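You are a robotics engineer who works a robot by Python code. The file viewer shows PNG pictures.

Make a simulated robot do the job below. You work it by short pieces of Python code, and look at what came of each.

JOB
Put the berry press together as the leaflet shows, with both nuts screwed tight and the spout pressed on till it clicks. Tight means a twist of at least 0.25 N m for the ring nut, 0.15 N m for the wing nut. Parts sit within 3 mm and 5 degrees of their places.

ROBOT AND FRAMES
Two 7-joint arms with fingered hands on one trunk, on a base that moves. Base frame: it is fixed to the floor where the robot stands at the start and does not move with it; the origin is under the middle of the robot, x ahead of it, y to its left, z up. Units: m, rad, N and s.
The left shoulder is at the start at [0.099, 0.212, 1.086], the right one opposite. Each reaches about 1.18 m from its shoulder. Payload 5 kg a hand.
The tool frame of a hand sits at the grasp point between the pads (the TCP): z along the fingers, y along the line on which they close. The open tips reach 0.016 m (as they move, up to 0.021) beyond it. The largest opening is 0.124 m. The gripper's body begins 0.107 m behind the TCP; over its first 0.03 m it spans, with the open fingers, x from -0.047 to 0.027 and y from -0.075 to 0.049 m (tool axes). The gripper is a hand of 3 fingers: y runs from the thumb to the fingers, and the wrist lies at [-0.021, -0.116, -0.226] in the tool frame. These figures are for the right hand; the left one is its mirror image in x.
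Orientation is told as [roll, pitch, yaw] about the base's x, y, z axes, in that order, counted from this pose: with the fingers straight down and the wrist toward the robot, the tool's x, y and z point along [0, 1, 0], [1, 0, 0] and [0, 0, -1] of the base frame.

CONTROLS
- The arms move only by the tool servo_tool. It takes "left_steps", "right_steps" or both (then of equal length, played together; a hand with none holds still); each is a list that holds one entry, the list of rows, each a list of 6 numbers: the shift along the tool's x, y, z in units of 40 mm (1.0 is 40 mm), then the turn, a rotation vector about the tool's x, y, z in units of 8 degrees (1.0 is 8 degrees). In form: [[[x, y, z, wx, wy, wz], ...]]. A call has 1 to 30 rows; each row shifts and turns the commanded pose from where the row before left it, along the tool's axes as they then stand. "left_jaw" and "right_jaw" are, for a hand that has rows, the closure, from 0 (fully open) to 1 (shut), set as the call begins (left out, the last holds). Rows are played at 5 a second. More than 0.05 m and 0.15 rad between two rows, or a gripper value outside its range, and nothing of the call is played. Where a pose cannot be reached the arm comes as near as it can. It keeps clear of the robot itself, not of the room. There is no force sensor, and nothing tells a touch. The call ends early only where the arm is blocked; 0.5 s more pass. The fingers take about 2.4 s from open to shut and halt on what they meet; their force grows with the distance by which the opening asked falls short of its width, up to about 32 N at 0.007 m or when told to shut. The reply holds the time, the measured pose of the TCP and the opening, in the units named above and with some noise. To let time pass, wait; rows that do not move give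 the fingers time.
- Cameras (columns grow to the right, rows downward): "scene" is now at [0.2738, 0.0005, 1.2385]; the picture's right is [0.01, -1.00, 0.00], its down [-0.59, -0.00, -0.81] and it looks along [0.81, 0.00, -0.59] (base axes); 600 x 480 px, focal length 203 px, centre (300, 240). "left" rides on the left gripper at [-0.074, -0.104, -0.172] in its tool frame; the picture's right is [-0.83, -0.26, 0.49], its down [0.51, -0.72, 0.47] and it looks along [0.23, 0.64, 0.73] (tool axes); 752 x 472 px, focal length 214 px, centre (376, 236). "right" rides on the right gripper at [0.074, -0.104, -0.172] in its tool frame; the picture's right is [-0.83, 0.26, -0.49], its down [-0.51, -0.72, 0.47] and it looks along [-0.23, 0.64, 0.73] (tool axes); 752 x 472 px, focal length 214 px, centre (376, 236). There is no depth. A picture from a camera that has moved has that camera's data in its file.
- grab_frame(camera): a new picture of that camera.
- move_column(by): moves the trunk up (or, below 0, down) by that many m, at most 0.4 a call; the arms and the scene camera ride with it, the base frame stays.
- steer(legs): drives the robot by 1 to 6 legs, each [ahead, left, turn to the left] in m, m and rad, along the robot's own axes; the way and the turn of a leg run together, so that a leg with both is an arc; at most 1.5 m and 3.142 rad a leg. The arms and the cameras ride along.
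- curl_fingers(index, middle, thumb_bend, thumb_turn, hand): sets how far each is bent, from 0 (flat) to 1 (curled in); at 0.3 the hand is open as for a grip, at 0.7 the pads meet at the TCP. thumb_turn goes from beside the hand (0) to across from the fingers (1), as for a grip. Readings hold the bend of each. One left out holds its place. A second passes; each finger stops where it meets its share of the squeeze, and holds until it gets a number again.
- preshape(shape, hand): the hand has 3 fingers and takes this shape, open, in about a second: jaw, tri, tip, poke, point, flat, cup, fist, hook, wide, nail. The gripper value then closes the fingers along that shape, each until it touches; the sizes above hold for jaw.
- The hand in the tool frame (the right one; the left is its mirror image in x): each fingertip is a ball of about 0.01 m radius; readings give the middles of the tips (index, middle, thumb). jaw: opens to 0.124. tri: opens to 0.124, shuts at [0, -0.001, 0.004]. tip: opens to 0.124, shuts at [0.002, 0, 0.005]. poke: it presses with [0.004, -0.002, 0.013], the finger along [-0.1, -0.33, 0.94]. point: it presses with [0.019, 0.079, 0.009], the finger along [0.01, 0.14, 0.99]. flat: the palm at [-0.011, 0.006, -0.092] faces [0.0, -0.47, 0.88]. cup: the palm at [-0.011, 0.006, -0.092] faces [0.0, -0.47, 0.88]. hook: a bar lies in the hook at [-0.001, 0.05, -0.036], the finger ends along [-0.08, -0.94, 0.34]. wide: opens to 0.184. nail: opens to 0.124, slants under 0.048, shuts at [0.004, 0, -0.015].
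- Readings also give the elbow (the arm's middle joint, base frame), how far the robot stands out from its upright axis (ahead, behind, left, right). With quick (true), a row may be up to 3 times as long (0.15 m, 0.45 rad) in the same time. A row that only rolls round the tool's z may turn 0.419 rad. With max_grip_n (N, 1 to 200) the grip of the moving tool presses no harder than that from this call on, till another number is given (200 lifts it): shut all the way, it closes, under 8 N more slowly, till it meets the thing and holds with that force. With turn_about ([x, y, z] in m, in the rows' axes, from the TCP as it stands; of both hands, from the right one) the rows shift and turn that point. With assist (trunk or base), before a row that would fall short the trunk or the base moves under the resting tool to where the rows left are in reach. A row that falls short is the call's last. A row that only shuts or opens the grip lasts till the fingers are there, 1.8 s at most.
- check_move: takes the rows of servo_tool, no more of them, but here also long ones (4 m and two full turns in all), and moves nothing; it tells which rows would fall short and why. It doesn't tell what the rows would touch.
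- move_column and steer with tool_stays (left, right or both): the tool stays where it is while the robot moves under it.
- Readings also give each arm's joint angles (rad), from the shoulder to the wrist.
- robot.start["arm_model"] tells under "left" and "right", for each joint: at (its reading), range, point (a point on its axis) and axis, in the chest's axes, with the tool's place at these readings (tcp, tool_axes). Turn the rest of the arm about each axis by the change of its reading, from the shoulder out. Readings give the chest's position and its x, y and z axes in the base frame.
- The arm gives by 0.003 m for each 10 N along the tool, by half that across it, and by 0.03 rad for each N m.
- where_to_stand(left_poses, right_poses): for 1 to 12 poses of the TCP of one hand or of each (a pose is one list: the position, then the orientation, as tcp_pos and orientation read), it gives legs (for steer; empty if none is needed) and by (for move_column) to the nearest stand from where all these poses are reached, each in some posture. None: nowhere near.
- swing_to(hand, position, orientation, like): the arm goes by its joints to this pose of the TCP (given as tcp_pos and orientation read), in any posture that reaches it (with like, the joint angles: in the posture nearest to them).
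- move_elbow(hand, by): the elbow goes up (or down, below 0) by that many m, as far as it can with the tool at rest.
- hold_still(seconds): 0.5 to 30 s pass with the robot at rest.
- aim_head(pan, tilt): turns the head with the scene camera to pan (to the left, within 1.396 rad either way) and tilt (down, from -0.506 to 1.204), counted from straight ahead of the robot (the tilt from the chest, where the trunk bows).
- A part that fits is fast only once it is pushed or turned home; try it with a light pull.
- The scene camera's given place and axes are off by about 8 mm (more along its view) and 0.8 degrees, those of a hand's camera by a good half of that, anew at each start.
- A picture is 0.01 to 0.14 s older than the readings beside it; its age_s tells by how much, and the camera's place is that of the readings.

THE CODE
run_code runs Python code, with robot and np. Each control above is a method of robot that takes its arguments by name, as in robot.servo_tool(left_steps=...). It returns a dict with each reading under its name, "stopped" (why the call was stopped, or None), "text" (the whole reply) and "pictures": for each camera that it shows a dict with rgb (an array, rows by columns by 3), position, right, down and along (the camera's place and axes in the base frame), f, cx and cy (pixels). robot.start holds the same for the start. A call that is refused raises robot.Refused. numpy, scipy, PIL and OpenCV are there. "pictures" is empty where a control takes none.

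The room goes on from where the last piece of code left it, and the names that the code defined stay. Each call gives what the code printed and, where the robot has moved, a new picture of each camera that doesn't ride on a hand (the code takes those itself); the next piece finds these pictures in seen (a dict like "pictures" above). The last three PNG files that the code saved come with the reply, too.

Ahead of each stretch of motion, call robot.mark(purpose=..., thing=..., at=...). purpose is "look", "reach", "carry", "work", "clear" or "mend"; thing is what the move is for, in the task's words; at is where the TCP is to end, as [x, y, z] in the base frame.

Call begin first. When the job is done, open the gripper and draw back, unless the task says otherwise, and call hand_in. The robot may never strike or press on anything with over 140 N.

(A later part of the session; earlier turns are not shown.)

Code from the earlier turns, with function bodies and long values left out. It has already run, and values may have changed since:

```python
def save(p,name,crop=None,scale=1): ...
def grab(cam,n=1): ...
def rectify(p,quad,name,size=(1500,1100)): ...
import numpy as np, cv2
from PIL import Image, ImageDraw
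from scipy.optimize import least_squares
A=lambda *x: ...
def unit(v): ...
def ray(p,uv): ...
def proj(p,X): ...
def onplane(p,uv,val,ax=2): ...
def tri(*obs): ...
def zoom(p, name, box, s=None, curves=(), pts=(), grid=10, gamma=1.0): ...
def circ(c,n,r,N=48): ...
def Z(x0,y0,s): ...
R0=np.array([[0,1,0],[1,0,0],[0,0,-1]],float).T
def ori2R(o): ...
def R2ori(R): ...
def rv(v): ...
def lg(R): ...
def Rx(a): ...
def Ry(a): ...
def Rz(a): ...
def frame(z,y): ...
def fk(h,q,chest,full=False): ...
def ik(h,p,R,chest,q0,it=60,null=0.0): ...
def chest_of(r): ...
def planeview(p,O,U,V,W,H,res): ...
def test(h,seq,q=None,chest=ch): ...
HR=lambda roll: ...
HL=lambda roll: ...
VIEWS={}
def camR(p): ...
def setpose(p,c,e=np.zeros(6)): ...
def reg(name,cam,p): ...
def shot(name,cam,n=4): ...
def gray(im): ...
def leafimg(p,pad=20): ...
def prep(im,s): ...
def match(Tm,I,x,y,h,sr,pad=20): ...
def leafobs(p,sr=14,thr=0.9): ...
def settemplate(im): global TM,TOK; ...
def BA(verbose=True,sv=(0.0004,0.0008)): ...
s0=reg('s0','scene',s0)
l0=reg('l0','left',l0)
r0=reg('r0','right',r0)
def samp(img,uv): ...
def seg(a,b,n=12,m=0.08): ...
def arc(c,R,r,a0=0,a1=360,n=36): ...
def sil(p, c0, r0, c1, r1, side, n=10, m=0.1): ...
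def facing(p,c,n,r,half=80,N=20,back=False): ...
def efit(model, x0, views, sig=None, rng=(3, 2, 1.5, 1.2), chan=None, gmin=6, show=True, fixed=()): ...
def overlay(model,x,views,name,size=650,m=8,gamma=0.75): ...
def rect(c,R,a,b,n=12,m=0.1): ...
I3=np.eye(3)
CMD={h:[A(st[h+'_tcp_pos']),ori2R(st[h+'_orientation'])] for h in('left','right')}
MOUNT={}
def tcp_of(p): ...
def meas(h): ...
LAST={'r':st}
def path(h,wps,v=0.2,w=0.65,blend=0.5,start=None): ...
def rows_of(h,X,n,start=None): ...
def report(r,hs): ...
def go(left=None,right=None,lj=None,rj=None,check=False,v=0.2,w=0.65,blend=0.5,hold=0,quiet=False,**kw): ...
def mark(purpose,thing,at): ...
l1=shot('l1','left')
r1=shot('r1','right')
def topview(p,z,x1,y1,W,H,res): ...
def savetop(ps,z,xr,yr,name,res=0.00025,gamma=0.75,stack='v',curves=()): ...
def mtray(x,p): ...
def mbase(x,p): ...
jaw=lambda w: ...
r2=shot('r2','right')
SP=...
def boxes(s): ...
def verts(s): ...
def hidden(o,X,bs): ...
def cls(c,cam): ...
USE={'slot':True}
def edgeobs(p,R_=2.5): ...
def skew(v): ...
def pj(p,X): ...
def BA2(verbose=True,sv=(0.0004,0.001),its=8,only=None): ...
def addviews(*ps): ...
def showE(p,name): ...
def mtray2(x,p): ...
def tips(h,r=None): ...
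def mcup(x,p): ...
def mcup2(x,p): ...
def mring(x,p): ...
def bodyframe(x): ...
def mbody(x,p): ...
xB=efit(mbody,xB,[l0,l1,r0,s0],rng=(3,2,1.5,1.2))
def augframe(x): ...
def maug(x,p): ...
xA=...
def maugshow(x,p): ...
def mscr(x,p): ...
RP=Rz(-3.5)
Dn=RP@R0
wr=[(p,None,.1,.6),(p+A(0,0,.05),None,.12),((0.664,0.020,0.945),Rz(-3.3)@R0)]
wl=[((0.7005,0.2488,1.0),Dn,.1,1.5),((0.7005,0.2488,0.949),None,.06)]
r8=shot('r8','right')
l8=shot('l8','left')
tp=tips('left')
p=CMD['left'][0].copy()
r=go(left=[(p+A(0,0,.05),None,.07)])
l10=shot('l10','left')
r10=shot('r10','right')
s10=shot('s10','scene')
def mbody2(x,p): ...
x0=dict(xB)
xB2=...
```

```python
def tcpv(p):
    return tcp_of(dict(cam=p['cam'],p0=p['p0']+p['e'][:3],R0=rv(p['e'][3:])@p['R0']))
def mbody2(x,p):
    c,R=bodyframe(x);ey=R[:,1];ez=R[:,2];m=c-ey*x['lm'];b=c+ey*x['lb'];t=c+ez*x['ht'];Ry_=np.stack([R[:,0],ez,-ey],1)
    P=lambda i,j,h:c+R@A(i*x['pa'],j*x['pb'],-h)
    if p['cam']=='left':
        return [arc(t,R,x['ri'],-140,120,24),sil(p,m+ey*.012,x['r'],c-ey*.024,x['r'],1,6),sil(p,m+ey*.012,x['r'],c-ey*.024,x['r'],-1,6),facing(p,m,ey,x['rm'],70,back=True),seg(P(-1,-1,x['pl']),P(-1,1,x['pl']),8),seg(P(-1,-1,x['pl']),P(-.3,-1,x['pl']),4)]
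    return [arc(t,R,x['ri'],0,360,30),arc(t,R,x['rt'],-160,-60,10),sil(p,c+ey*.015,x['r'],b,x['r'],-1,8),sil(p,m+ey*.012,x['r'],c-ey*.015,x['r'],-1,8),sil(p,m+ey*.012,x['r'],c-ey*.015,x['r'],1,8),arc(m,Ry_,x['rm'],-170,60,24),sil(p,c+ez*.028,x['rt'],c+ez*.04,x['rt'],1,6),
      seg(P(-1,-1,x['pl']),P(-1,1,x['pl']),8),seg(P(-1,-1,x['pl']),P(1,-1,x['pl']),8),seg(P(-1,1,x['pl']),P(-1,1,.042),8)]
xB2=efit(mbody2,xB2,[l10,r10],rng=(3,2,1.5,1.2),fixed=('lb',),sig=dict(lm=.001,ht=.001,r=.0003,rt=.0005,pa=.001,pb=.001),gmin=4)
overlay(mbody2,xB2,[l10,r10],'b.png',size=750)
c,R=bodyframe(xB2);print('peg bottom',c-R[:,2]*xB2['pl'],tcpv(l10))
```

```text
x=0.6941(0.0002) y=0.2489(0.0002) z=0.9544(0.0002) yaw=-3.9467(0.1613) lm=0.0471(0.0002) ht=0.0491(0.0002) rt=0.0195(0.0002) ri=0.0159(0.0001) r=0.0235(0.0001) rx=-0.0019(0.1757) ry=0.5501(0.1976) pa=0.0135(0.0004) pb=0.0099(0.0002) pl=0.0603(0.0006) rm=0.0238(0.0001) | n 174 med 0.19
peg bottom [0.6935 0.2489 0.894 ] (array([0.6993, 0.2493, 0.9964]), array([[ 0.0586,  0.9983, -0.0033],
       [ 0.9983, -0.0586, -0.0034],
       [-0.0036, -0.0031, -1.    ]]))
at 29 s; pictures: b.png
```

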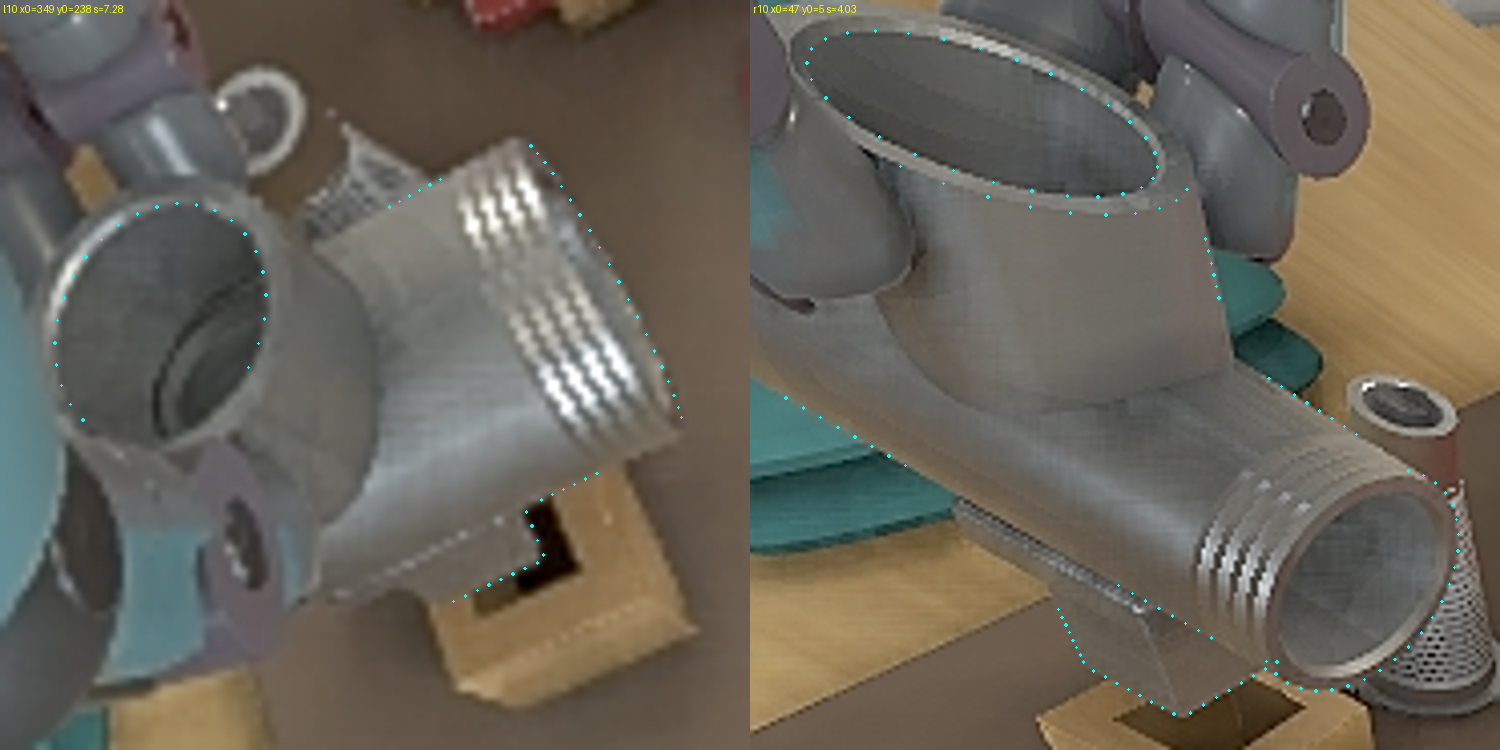

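```python
def slot(): return A(SP['x'],SP['y'],SP['cz'])+Rz(SP['yaw'])@A(0,SP['cy'],0)
def retarget(h,X,Xn,Q=I3):
    # commanded pose that takes the held point X to Xn while turning the hand by Q
    p,R=CMD[h];return A(Xn)+Q@(p-A(X)),Q@R
c,R=bodyframe(xB2);pb=c-R[:,2]*xB2['pl']
Q=Rz(SP['yaw'])@Ry(0.15)@R.T
p1,R1=retarget('left',pb,slot()+A(0,0,.005),Q);p=CMD['left'][0].copy()
wl=[(p+A(0,0,.066),None,.12),(p1+A(0,0,.014),R1,.15),(p1,None,.04)]
go(left=wl,check=True)
r=go(left=wl);print(r['left_fingertips'])
l11=shot('l11','left',6);r11=shot('r11','right',6);s11=shot('s11','scene',6)
USE['slot']=False
for p in VIEWS.values(): p.setdefault('slot',p['name'] not in('l11','r11','s11'))
addviews(l11,r11,s11)
zoom(r11,'a.png',(260,30,390,160),gamma=.6);zoom(l11,'b.png',(340,230,470,360),gamma=.6)
```

```text
14 rows: every row is in reach
left fingertips at the last pose, as now bent (base frame): [[0.895, 0.145, 1.048], [0.891, 0.169, 1.049], [0.843, 0.155, 1.049]]
left tcp [0.8689 0.1536 1.0515] err mm [-1.4  0.4 -2.5] deg [-0.17 -0.08  0.08] w 0.0266 elbow [0.51 0.45 1.03] q [ 2.01  0.59 -0.86  1.63  0.93 -1.7   0.7 ] t 32.0
[[-0.0073, 0.0238, 0.0049], [0.0158, 0.0192, 0.0045], [0.0003, -0.0274, 0.0031]]
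scene [  8.8   0.6 -18.8 -11.4  -2.2   3.9] +- [1.7 1.6 1.8 1.2 1.4 0.9]
left [ 0.8 -1.3 -1.5 -6.7 -3.2  2.1] +- [1.4 1.4 1.6 0.7 0.6 0.7]
right [-1.8  1.   1.6 -2.1 -4.5 -0.4] +- [1.4 1.4 1.6 0.6 0.6 0.7]
l11 73 0.03 104 0.11 [-0.2  0.4  0.3  0.6 -0.9  0.5]
r11 50 0.02 113 0.12 [ 0.2  0.3  0.7 -0.1 -1.2 -1. ]
s11 3 0.05 132 0.17 [-0.1 -0.1  0.1 -0.3 -0.2  0.2]
{'x': np.float64(0.8589), 'y': np.float64(0.0675), 'yaw': np.float64(-3.3892), 'zt': np.float64(0.8467), 'mz': np.float64(0.8377), 'cz': np.float64(0.944)}
a.png box (260, 30, 390, 160) scale 9.231
b.png box (340, 230, 470, 360) scale 9.231
at 32 s; pictures: scene, a.png, b.png
```

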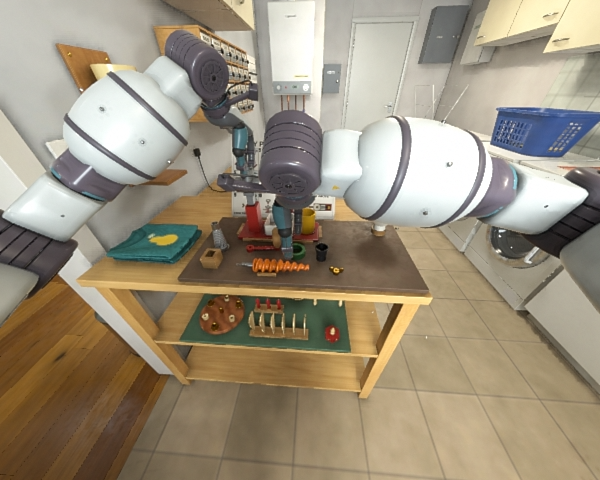

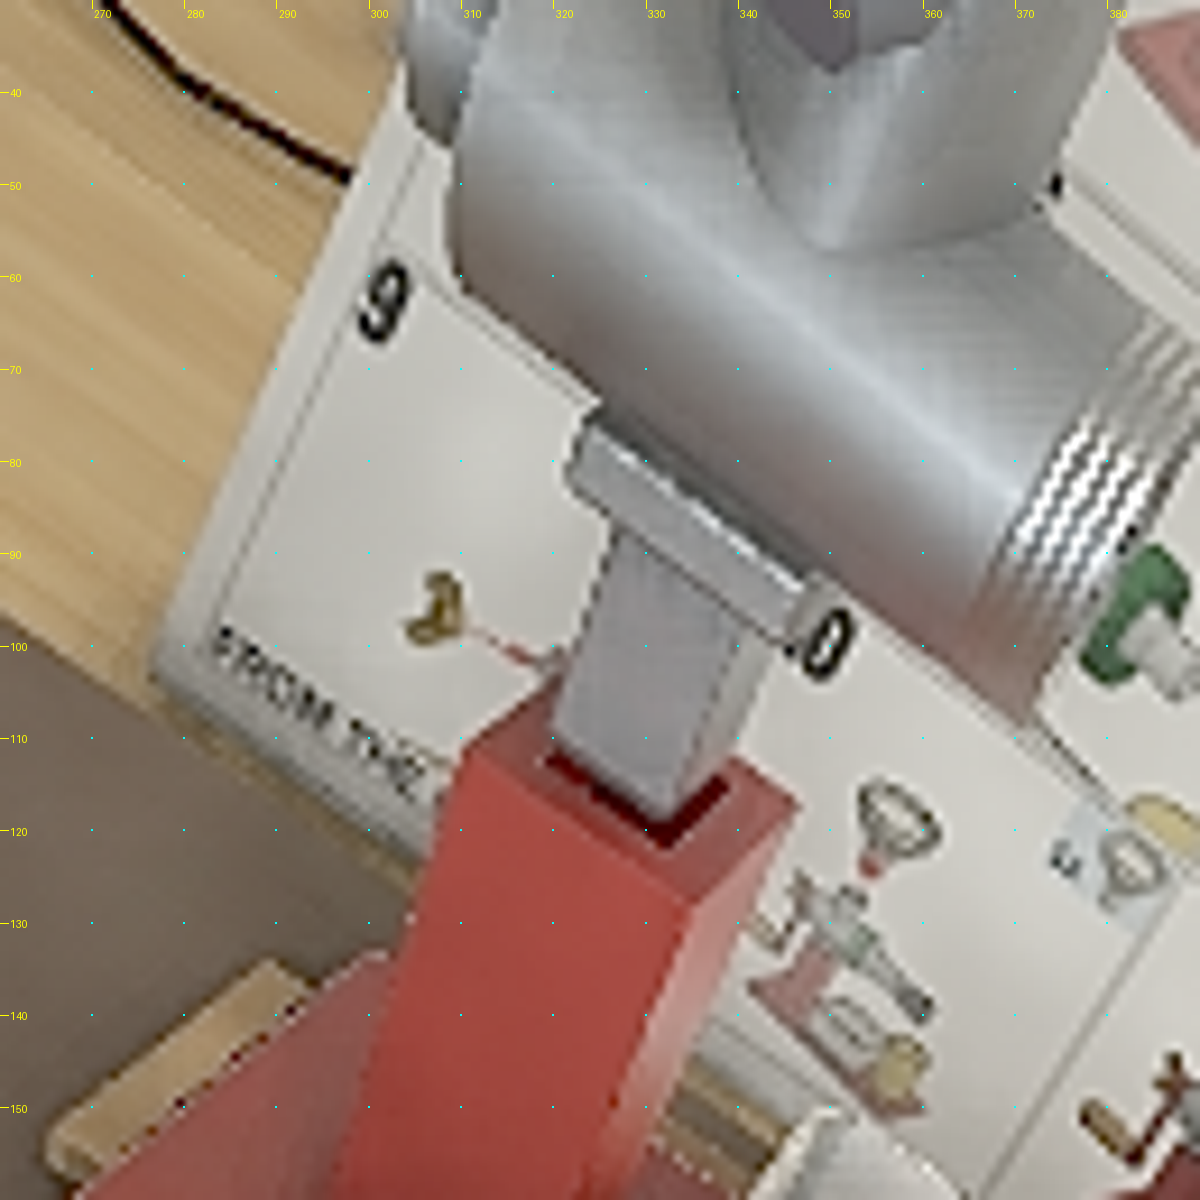

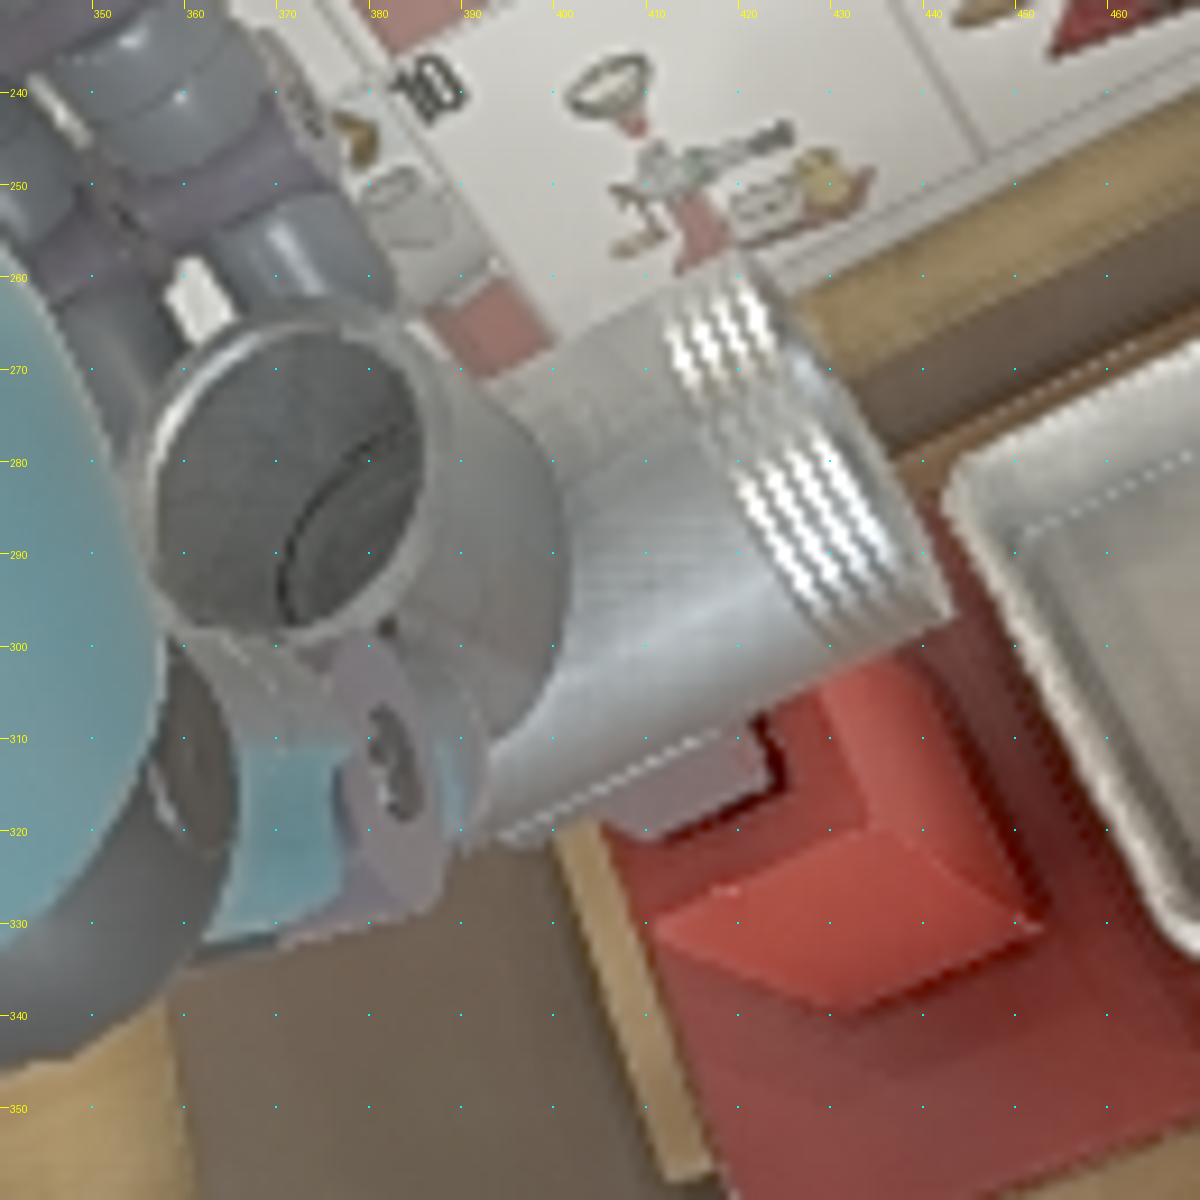

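```python
print('pegNR',tri((r11,(332,118.8)),(l11,(423.3,315.3))),'slotNR',tri((r11,(332.1,122.1)),(l11,(425.7,315.3))),'pegNL',tri((r11,(319.8,109.8)),(l11,(409.5,321.3))),sep='\n')
print('model slot NR',slot()+RP@A(-SP['sa'],-SP['sb'],0),'NL',slot()+RP@A(-SP['sa'],SP['sb'],0), onplane(r11,(318.7,112.4),SP['cz']))
print('col NR',tri((r11,(334.7,128)),(l11,(434.5,319.5))),slot()+RP@A(-SP['ca'],-SP['cb'],0))
def mpeg(x,p):
    c,R=bodyframe(x);P=lambda i,j,h:c+R@A(i*x['pa'],j*x['pb'],h)
    if p['cam']=='left': return [seg(P(-1,-1,0),P(-1,1,0),10,.12),seg(P(-1,-1,0),P(-.3,-1,0),5,.2)]
    return [seg(P(-1,-1,0),P(-1,1,0),10,.12),seg(P(-1,-1,0),P(1,-1,0),8,.15),seg(P(-1,1,0),P(-1,1,.026),10),seg(P(1,-1,0),P(1,-1,.015),7)]
xP=efit(mpeg,dict(x=.863,y=.1535,z=.947,yaw=-3.4,rx=0,ry=0,pa=.0125,pb=.0098),[l11,r11],sig=dict(rx=.3,ry=.3,yaw=.5),rng=(1.5,1.2,1),chan=(0,.5,.5))
overlay(mpeg,xP,[l11,r11],'a.png');print(slot())
```

```text
pegNR
(array([0.8506, 0.1461, 0.9477]), array([-0.14  , -0.0989,  0.1599, -0.0833]))
slotNR
(array([0.8505, 0.1442, 0.9438]), array([-0.0447, -0.0314,  0.0505, -0.0265]))
pegNL
(array([0.8522, 0.1653, 0.9477]), array([-0.5523, -0.4041,  0.685 , -0.3462]))
model slot NR [0.8504 0.1439 0.944 ] NL [0.8516 0.1643 0.944 ] [0.8515 0.1646 0.944 ]
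col NR (array([0.8409, 0.1366, 0.9445]), array([ 0.1532,  0.1064, -0.1675,  0.0887])) [0.8412 0.1357 0.944 ]
x=0.8633(0.0006) y=0.1547(0.0001) z=0.9485(0.0002) yaw=-3.2461(0.4691) rx=-0.1336(0.3353) ry=-0.0460(0.3053) pa=0.0121(0.0006) pb=0.0099(0.0001) | n 53 med 0.06
[0.864  0.1533 0.944 ]
at 32 s; pictures: a.png
```

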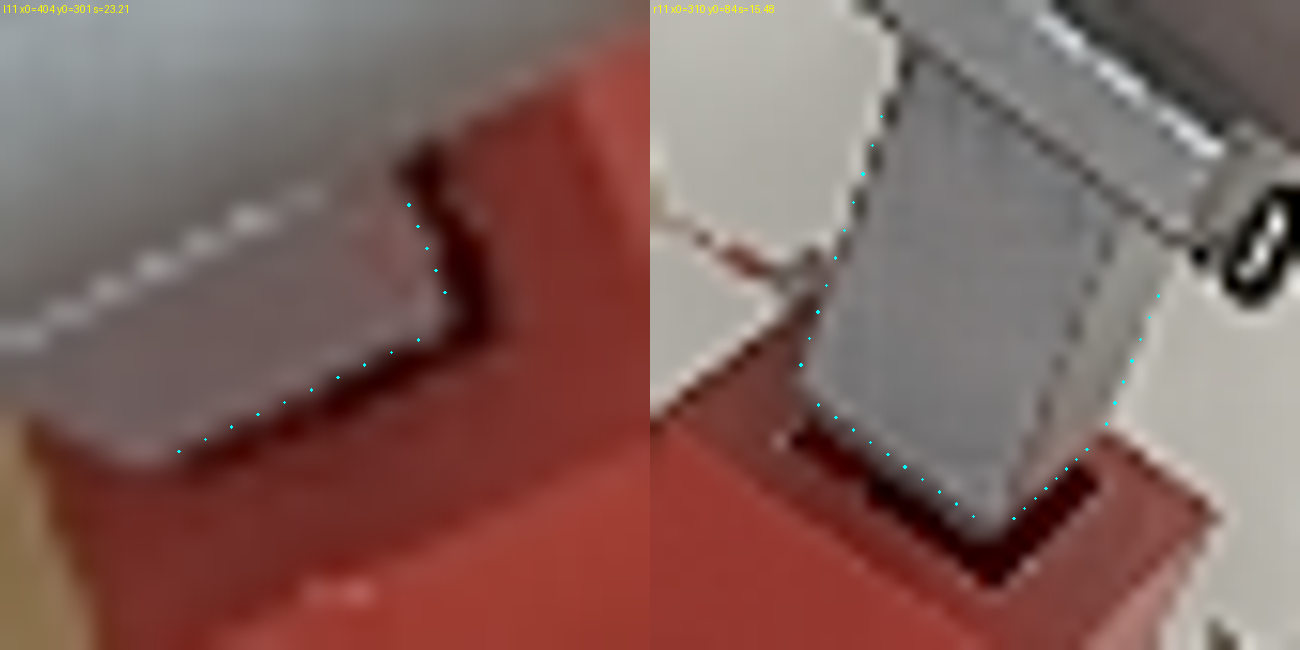

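```python
p=CMD['left'][0]+A(.0006,-.0014,0)
r=go(left=[(p,None,.01,.4),(p+A(0,0,-.009),None,.012)],blend=.3)
l12=shot('l12','left');r12=shot('r12','right')
def two(pa,ba,pb,bb,name,H=760,gamma=.6,**k):
    a=zoom(pa,name,ba,s=H/(ba[3]-ba[1])+1e-9,gamma=gamma,**k);b=zoom(pb,name,bb,s=H/(bb[3]-bb[1])+1e-9,gamma=gamma,**k)
    Image.fromarray(np.hstack([a,b])).save(name)
two(r12,(290,60,380,150),l12,(380,270,470,360),'a.png')
```

```text
left tcp [0.8705 0.1519 1.0434] err mm [-0.4  0.1 -1.6] deg [-0.14 -0.07  0.08] w 0.0266 elbow [0.51 0.46 1.03] q [ 2.    0.59 -0.86  1.64  0.92 -1.7   0.7 ] t 33.9
a.png box (290, 60, 380, 150) scale 8.444
a.png box (380, 270, 470, 360) scale 8.444
at 34 s; pictures: scene, a.png
```

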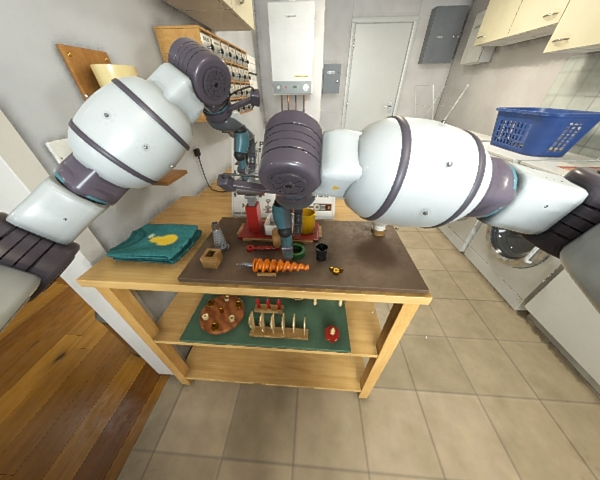

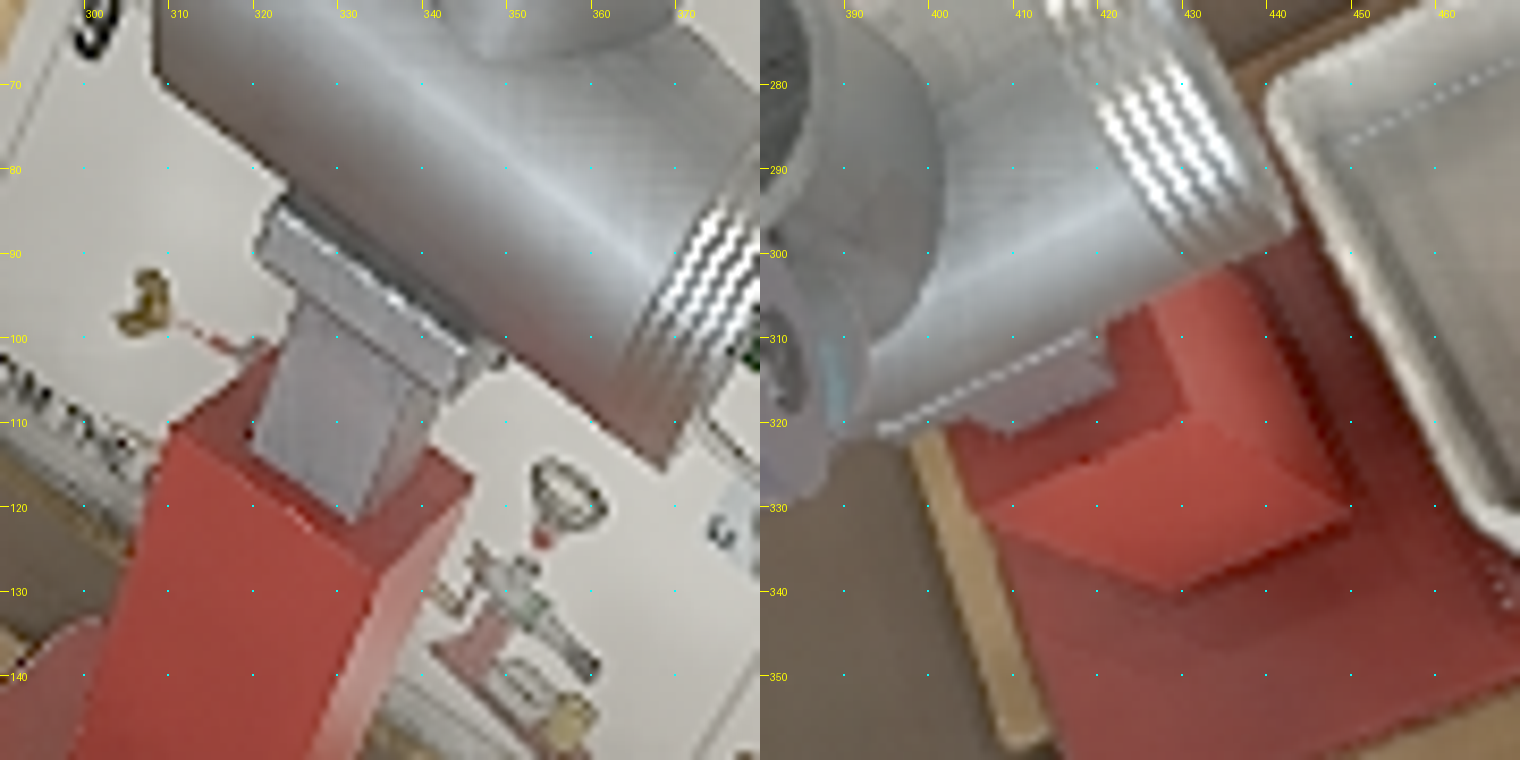

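```python
mark('work','body',(0.870,0.152,1.016))
p=CMD['left'][0].copy()
r=go(left=[(p+A(-.0003,0,-.024),None,.03),(p+A(-.0003,0,-.029),None,.012)],blend=.3)
l13=shot('l13','left');r13=shot('r13','right')
two(r13,(290,60,390,150),l13,(350,250,470,360),'a.png',H=700)
```

```text
left tcp [0.8706 0.1529 1.0169] err mm [0.1 1.  0.9] deg [-0.14 -0.11 -0.11] w 0.0262 elbow [0.5  0.46 1.01] q [ 1.96  0.6  -0.87  1.66  0.9  -1.67  0.71] t 35.8
a.png box (290, 60, 390, 150) scale 7.778
a.png box (350, 250, 470, 360) scale 6.364
at 36 s; pictures: scene, a.png
```

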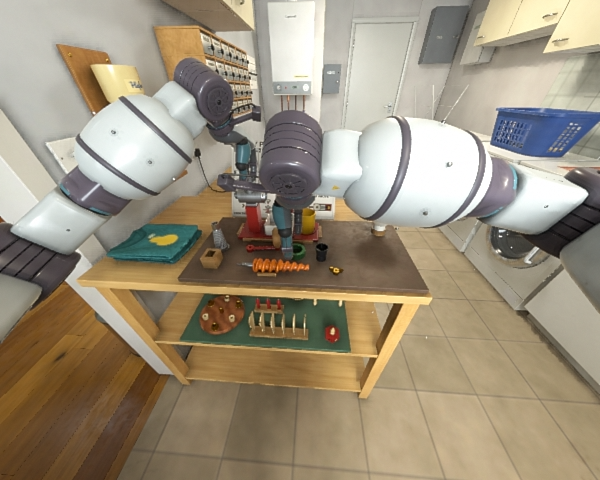

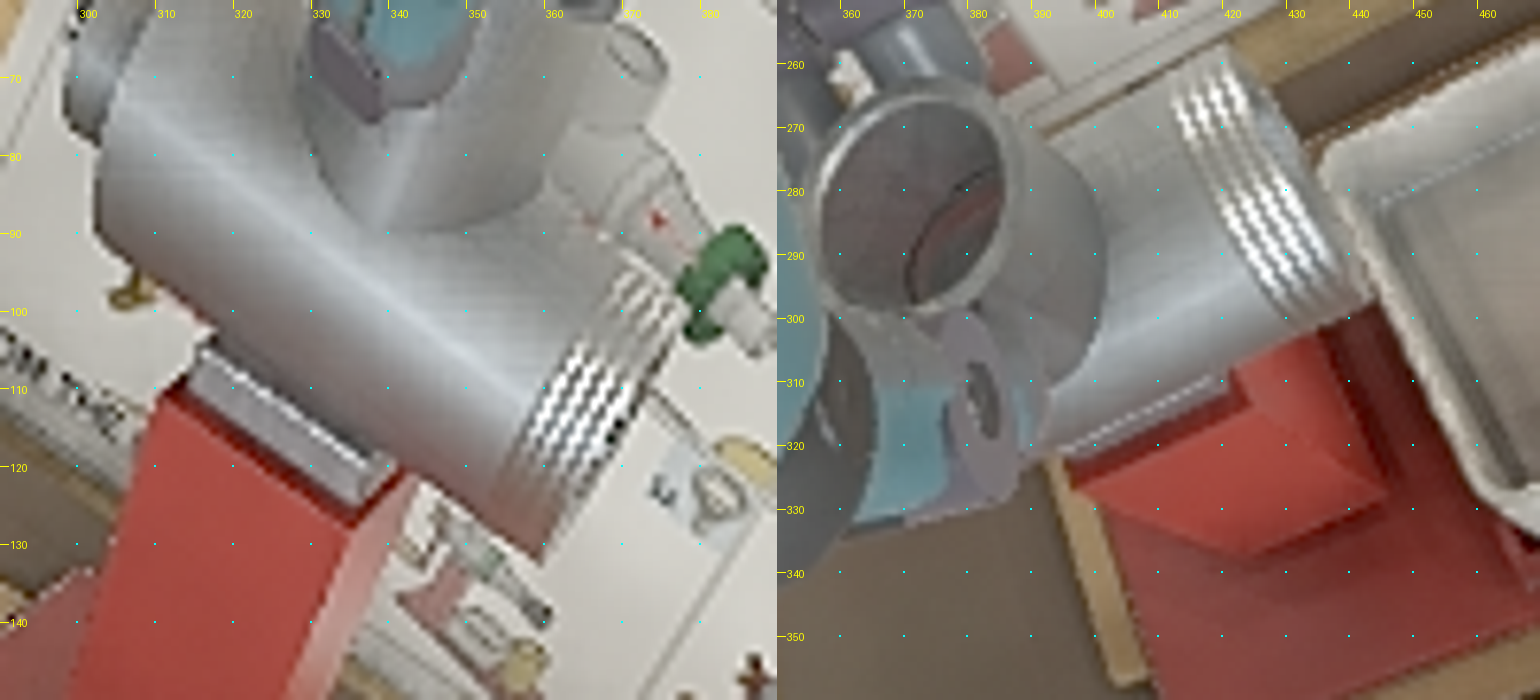

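```python
addviews(l13,r13)
def sadd(p,NL,NR):
    f=lambda v:np.r_[proj(p,A(v[3],v[4],v[2])+RP@A(-v[0],v[1],0))-NL,proj(p,A(v[3],v[4],v[2])+RP@A(-v[0],-v[1],0))-NR]
    return f
f=sadd(r11,A(321.3,82.3),A(345.3,100.5));o=least_squares(lambda v:f(np.r_[v,.8633,.1547]),[.017,.016,.978]);print(o.x,o.fun,'peg length',o.x[2]-.9485)
a,b=o.x[:2]
f=sadd(r13,A(314.3,109.3),A(336.5,125.3));o=least_squares(lambda v:f(np.r_[a,b,v[0],.864,v[1]]),[.944,.1533]);print(o.x,o.fun,SP['cz'])
def mbody3(x,p):
    c,R=bodyframe(x);ey=R[:,1];ez=R[:,2];m=c-ey*x['lm'];b=c+ey*x['lb'];t=c+ez*x['ht']
    if p['cam']=='left':
        return [arc(t,R,x['ri'],-140,120,24),sil(p,m+ey*.012,x['r'],c-ey*.024,x['r'],1,6),sil(p,m+ey*.012,x['r'],c-ey*.024,x['r'],-1,6),facing(p,m,ey,x['r'],70,back=True)]
    return [sil(p,c+ey*.018,x['r'],b,x['r'],-1,8),sil(p,m+ey*.002,x['r'],c-ey*.02,x['r'],-1,10),sil(p,m+ey*.012,x['r'],c-ey*.025,x['r'],1,6),facing(p,m,ey,x['r'],70),facing(p,b,ey,x['r'],70),sil(p,c+ez*.028,x['rt'],c+ez*.04,x['rt'],1,6)]
x0=dict(xB2);x0.update(x=.864,y=.1533,z=.9745,yaw=-3.4,rx=0,ry=0)
for k in('pa','pb','pl','rm'): x0.pop(k)
xB3=efit(mbody3,x0,[l13,r13],rng=(2,1.5,1.2),sig=dict(lm=.0005,ht=.0005,lb=.0005,r=.0002,rt=.0003,rx=.5,ry=.5),gmin=4)
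overlay(mbody3,xB3,[l13,r13],'b.png',size=750)
```

```text
scene [  8.6   0.6 -19.1 -11.3  -1.9   4.1] +- [1.7 1.6 1.7 1.2 1.4 0.9]
left [ 0.7 -1.1 -1.6 -6.5 -3.2  2. ] +- [1.4 1.4 1.6 0.6 0.6 0.7]
right [-1.8  1.1  1.4 -2.2 -4.3 -0.2] +- [1.4 1.4 1.6 0.6 0.5 0.6]
l13 75 0.03 90 0.12 [-0.4  0.1 -0.5 -0.7  0.6  1.9]
r13 45 0.02 103 0.09 [-0.7 -0.5 -0.2 -0.5  0.5  0.2]
{'x': np.float64(0.8588), 'y': np.float64(0.0675), 'yaw': np.float64(-3.3954), 'zt': np.float64(0.8468), 'mz': np.float64(0.8378), 'cz': np.float64(0.9441)}
[0.0138 0.0168 0.9798] [ 0.0046 -0.006  -0.0047  0.0062] peg length 0.03128211762567423
[0.9445 0.1533] [ 0.1282  0.0812 -0.1273 -0.0985] 0.9441484683450336
x=0.8640(0.0002) y=0.1524(0.0002) z=0.9749(0.0002) yaw=-2.8240(0.2317) lm=0.0477(0.0002) lb=0.0372(0.0002) ht=0.0490(0.0004) rt=0.0193(0.0002) ri=0.0160(0.0001) r=0.0236(0.0001) rx=-0.0113(0.1719) ry=0.1853(0.3432) | n 127 med 0.10
at 36 s; pictures: b.png
```

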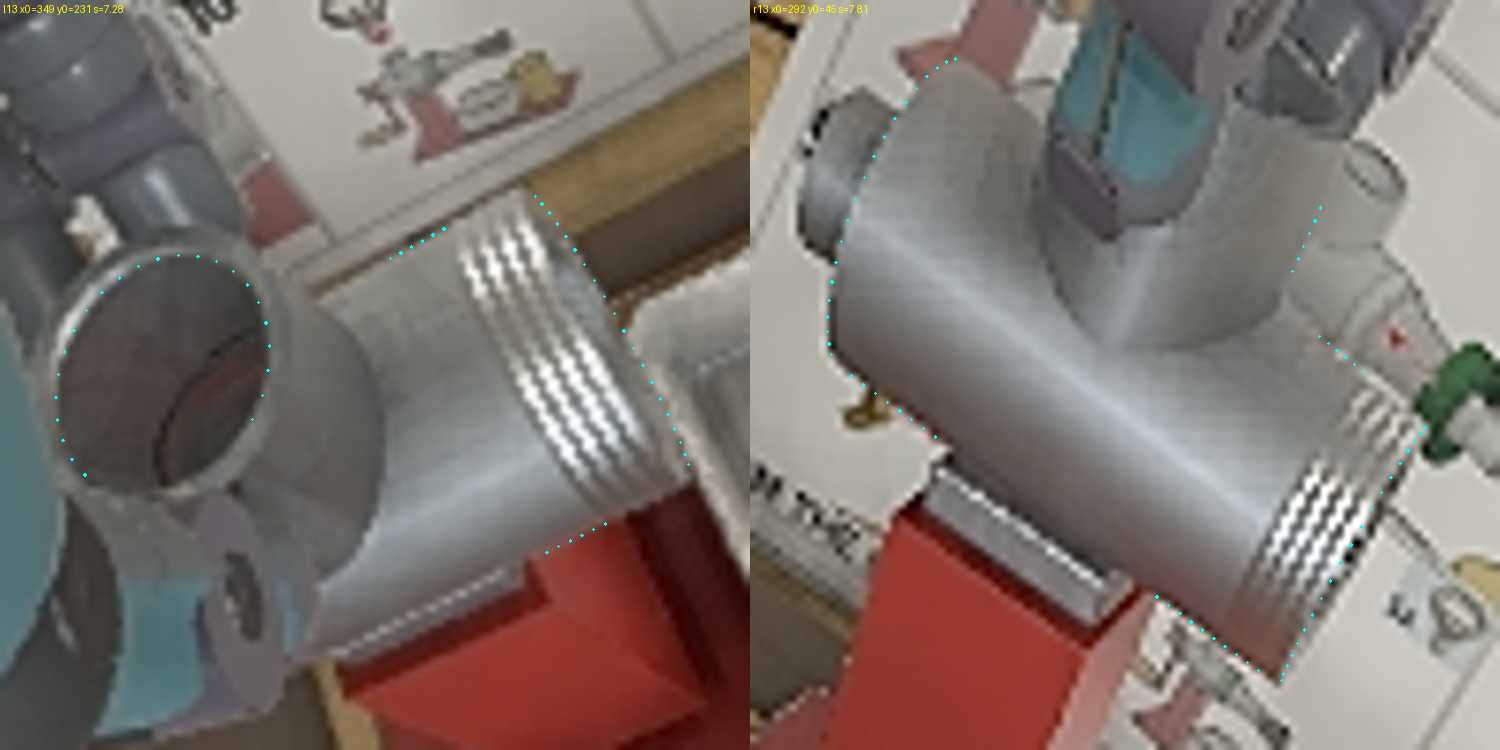

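```python
def orange(p):
    c=p['rgb'];return (c[...,0]-c[...,2])/(c[...,0]+15)
def augpts(p,x,smin=0.0,smax=0.15):
    pass
def maug(x,p):
    c,R=augframe(x);e=R[:,1];out=[];d=(p['position']-c)@e
    if p['name'] not in ('r1','r2'):
        out+=[(sil(p,c+e*(.004 if d>0 else .010),x['rs'],c+e*.021,x['rs'],s,7),None) for s in(1,-1)]
        out+=[(facing(p,c,e,x['r'],65,12,back=d>0),(1,0,-1))] if abs(d)>.1 and d<0 else []
    if p['name'] in('r0','r8'): out+=[(sil(p,c+e*.038,x['rt'],c+e*.05,x['rt'],s,5),None) for s in(1,-1)]
    if p['name'] in('r0','r1','r2'): out+=[(facing(p,c-e*x['L'],e,x['re'],80,back=True),(1,0,-1))]
    if p['name'] in('l1','l8','r8'): out+=[(facing(p,c,e,x['r'],60,12),(1,0,-1))]
    return out
vs=[l0,l1,r0,r1,r2,r8,l8]
xA=efit(maug,xA,vs,sig=dict(rx=1,re=.001))
c,R=augframe(xA);print(c-R[:,1]*.099)
overlay(maugshow,xA,[r2,r8,l8,l1],'a.png',size=750)
PARK=(A(0.747,0.374,0.96),RP@Ry(-25)@R0)
ch=chest_of(LAST['r'])
test('left',[('park',*PARK)],A(LAST['r']['left_joint angles']),ch)
def campose(h,T,R):
    m,Rm=MOUNT[h];Rc=R@Rm;return dict(position=T+R@m,right=Rc[:,0],down=Rc[:,1],along=Rc[:,2],f=214.3,cx=376,cy=236)
cp=campose('left',*PARK);print(cp['position'],proj(cp,A([[.861,.105,.975],[.853,-.03,.975],[.869,.235,.975],[.764,.246,.93]])))
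```

```text
x=0.6674(0.0001) y=0.1224(0.0001) z=0.8582(0.0004) yaw=-3.9054(0.0744) rx=-0.4478(0.2318) rs=0.0054(0.0001) rt=0.0025(0.0002) r=0.0158(0.0004) L=0.1506(0.0002) re=0.0077(0.0002) | n 196 med 0.17
[0.6606 0.0237 0.8589]
park       [ 1.64  1.4  -0.89  2.18  0.79 -0.93  0.9 ] err 0.000 0.000 elbow [0.2  0.68 1.05] wrist [0.55 0.41 1.12]
[0.5766 0.3108 1.072 ] [[543.7181 103.7194]
 [673.0821  20.6165]
 [445.6388 166.6435]
 [494.4807 225.9611]]
at 36 s; pictures: a.png
```

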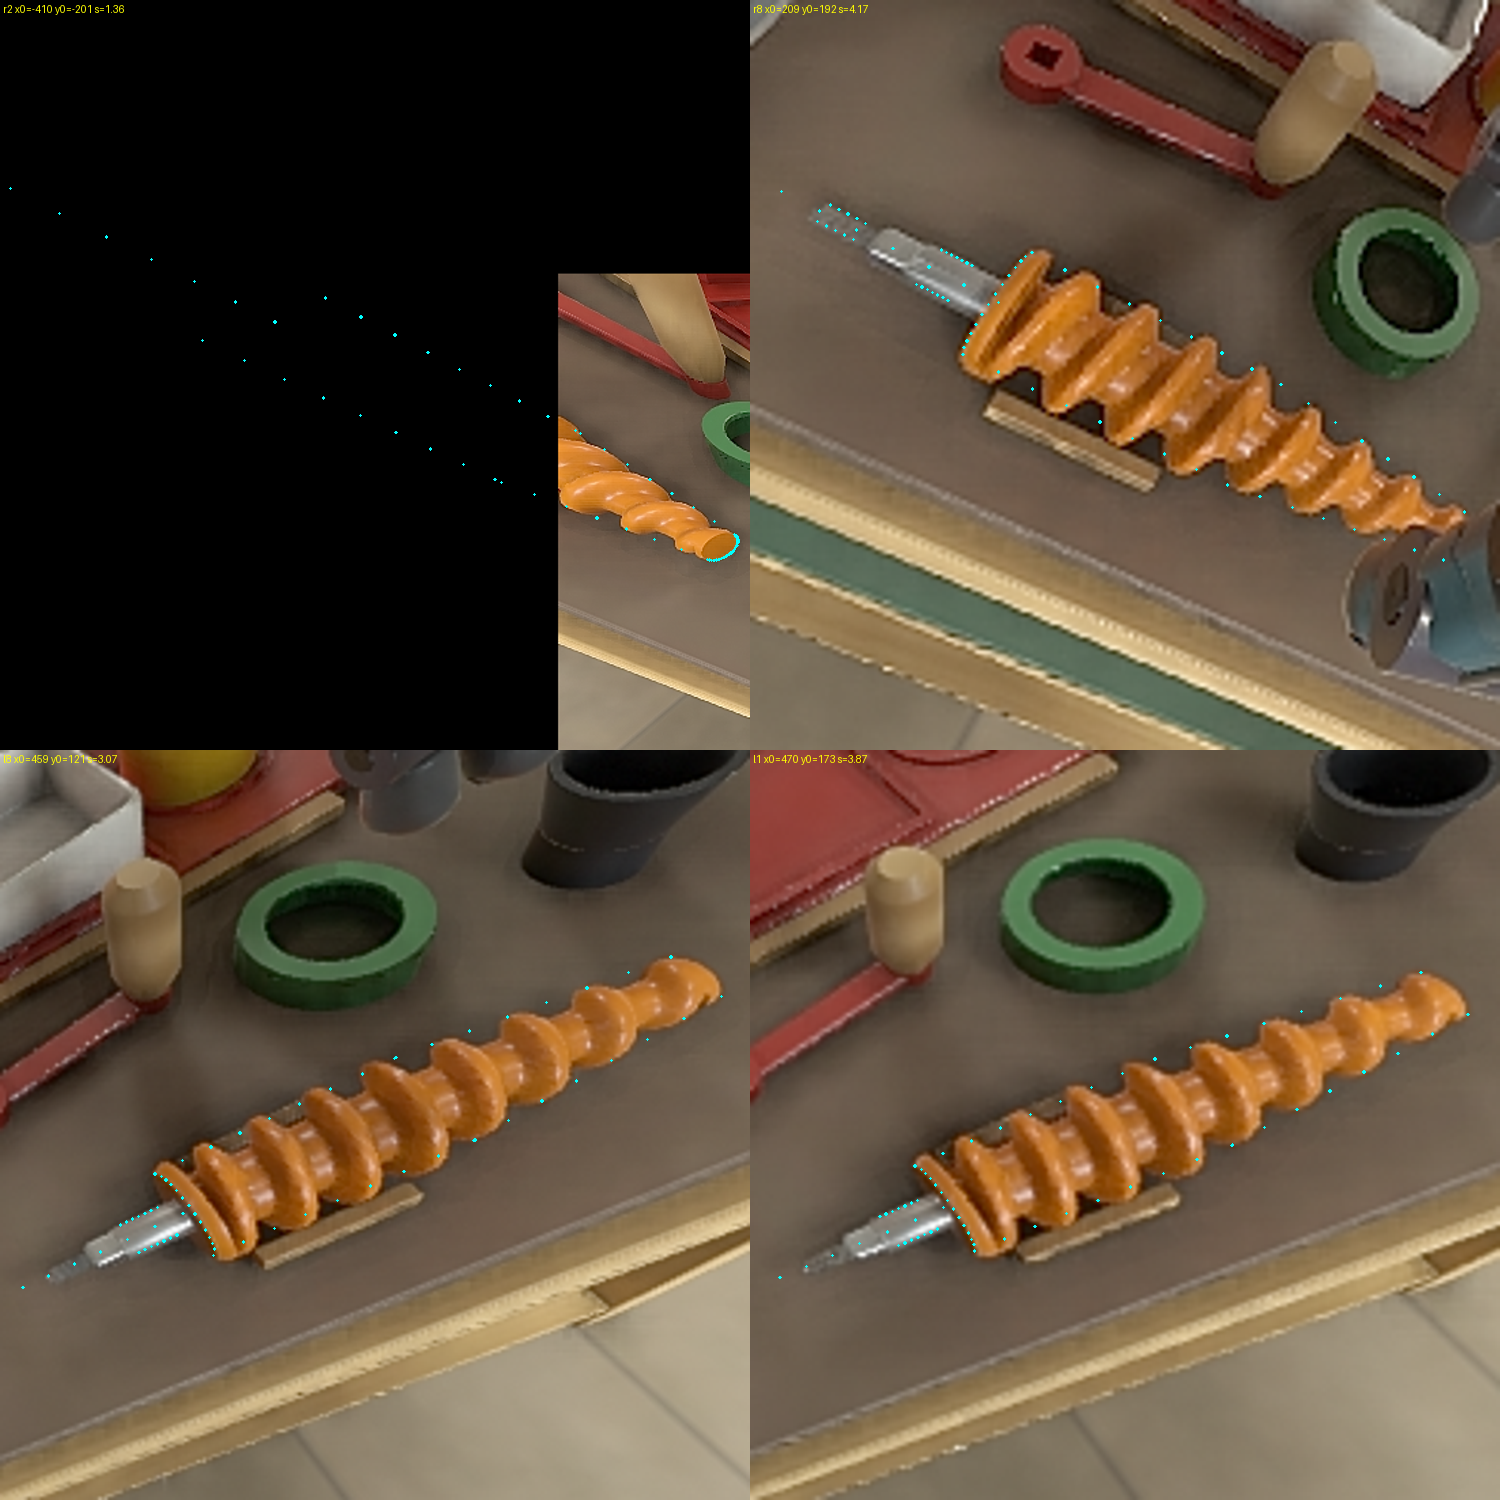

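```python
print('threshold',onplane(s0,(168,376),0),onplane(s0,(120,478),0),'jamb',onplane(s0,(158,372),0))
PARK=(A(0.78,0.372,0.972),RP@Ry(-22)@R0)
test('left',[('park',*PARK)],A(LAST['r']['left_joint angles']),ch)
p=CMD['left'][0].copy()
wl=[(p,None,.1,.7),(p+A(0,.003,.045),None,.12),((0.82,0.28,1.04),RP@Ry(-12)@R0),PARK]
RA=Rz(-3.8)@R0
g=A(0.6606+.0045,0.0237+.0025,0.8605)
wr=[(g+A(0,0,.085),RA,.1,1.2),(g+A(0,0,.02),None,.08),(g,None,.04)]
go(left=wl,right=wr,check=True)
mark('reach','auger',g)
r=go(left=wl,right=wr,lj=jaw(.062),rj=jaw(.042))
l14=shot('l14','left');r14=shot('r14','right')
addviews(l14,r14)
tp=tips('right');print(tp)
save(l14,'a.png',None,1.8);zoom(r14,'b.png',(200,130,450,370),gamma=.6,curves=[circ(t,t-r14['position'],.01) for t in tp])
```

```text
threshold [0.6985 0.7181 0.    ] [0.3377 0.7205 0.    ] jamb [0.7177 0.7837 0.    ]
park       [ 1.72  1.3  -0.89  2.08  0.88 -1.01  0.79] err 0.000 0.000 elbow [0.25 0.66 1.03] wrist [0.59 0.4  1.14]
16 rows: every row is in reach
left fingertips at the last pose, as now bent (base frame): [[0.805, 0.363, 0.975], [0.801, 0.387, 0.974], [0.756, 0.375, 0.957]]
right fingertips at the last pose, as now bent (base frame): [[0.712, 0.032, 0.854], [0.711, 0.007, 0.854], [0.617, 0.03, 0.855]]
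left tcp [0.7792 0.3713 0.9699] err mm [-0.8 -0.7 -2.1] deg [ 0.03  0.   -0.11] w 0.0614 elbow [0.26 0.66 0.99] q [ 1.52  1.24 -0.64  2.08  0.87 -1.09  0.72] t 40.7
right tcp [0.6642 0.0261 0.859 ] err mm [-0.9 -0.1 -1.5] deg [ 0.06 -0.19 -0.15] w 0.0431 elbow [ 0.53 -0.43  1.05] q [ 2.1   0.54 -1.46  2.15 -2.26  1.71 -1.55] t 40.7
scene [  8.8   0.2 -15.4 -11.4  -2.    3.8] +- [1.7 1.2 1.2 1.2 1.4 0.8]
left [ 0.8 -2.4  1.8 -6.3 -3.3  1.9] +- [1.3 1.1 1.1 0.6 0.6 0.6]
right [-2.  -0.3  4.7 -1.9 -4.2 -0.4] +- [1.3 1.1 1.1 0.6 0.5 0.6]
l14 71 0.04 42 0.26 [ 0.2 -0.   0.6  1.1 -1.3 -0.4]
r14 34 0.03 98 0.11 [ 0.1  0.7  0.1 -0.5 -0.9  1.3]
{'x': np.float64(0.8619), 'y': np.float64(0.0674), 'yaw': np.float64(-3.3897), 'zt': np.float64(0.8449), 'mz': np.float64(0.836), 'cz': np.float64(0.9423)}
[[0.6955 0.0337 0.8542]
 [0.6941 0.0073 0.8538]
 [0.6328 0.0284 0.8545]]
b.png box (200, 130, 450, 370) scale 5.0
at 41 s; pictures: scene, a.png, b.png
```

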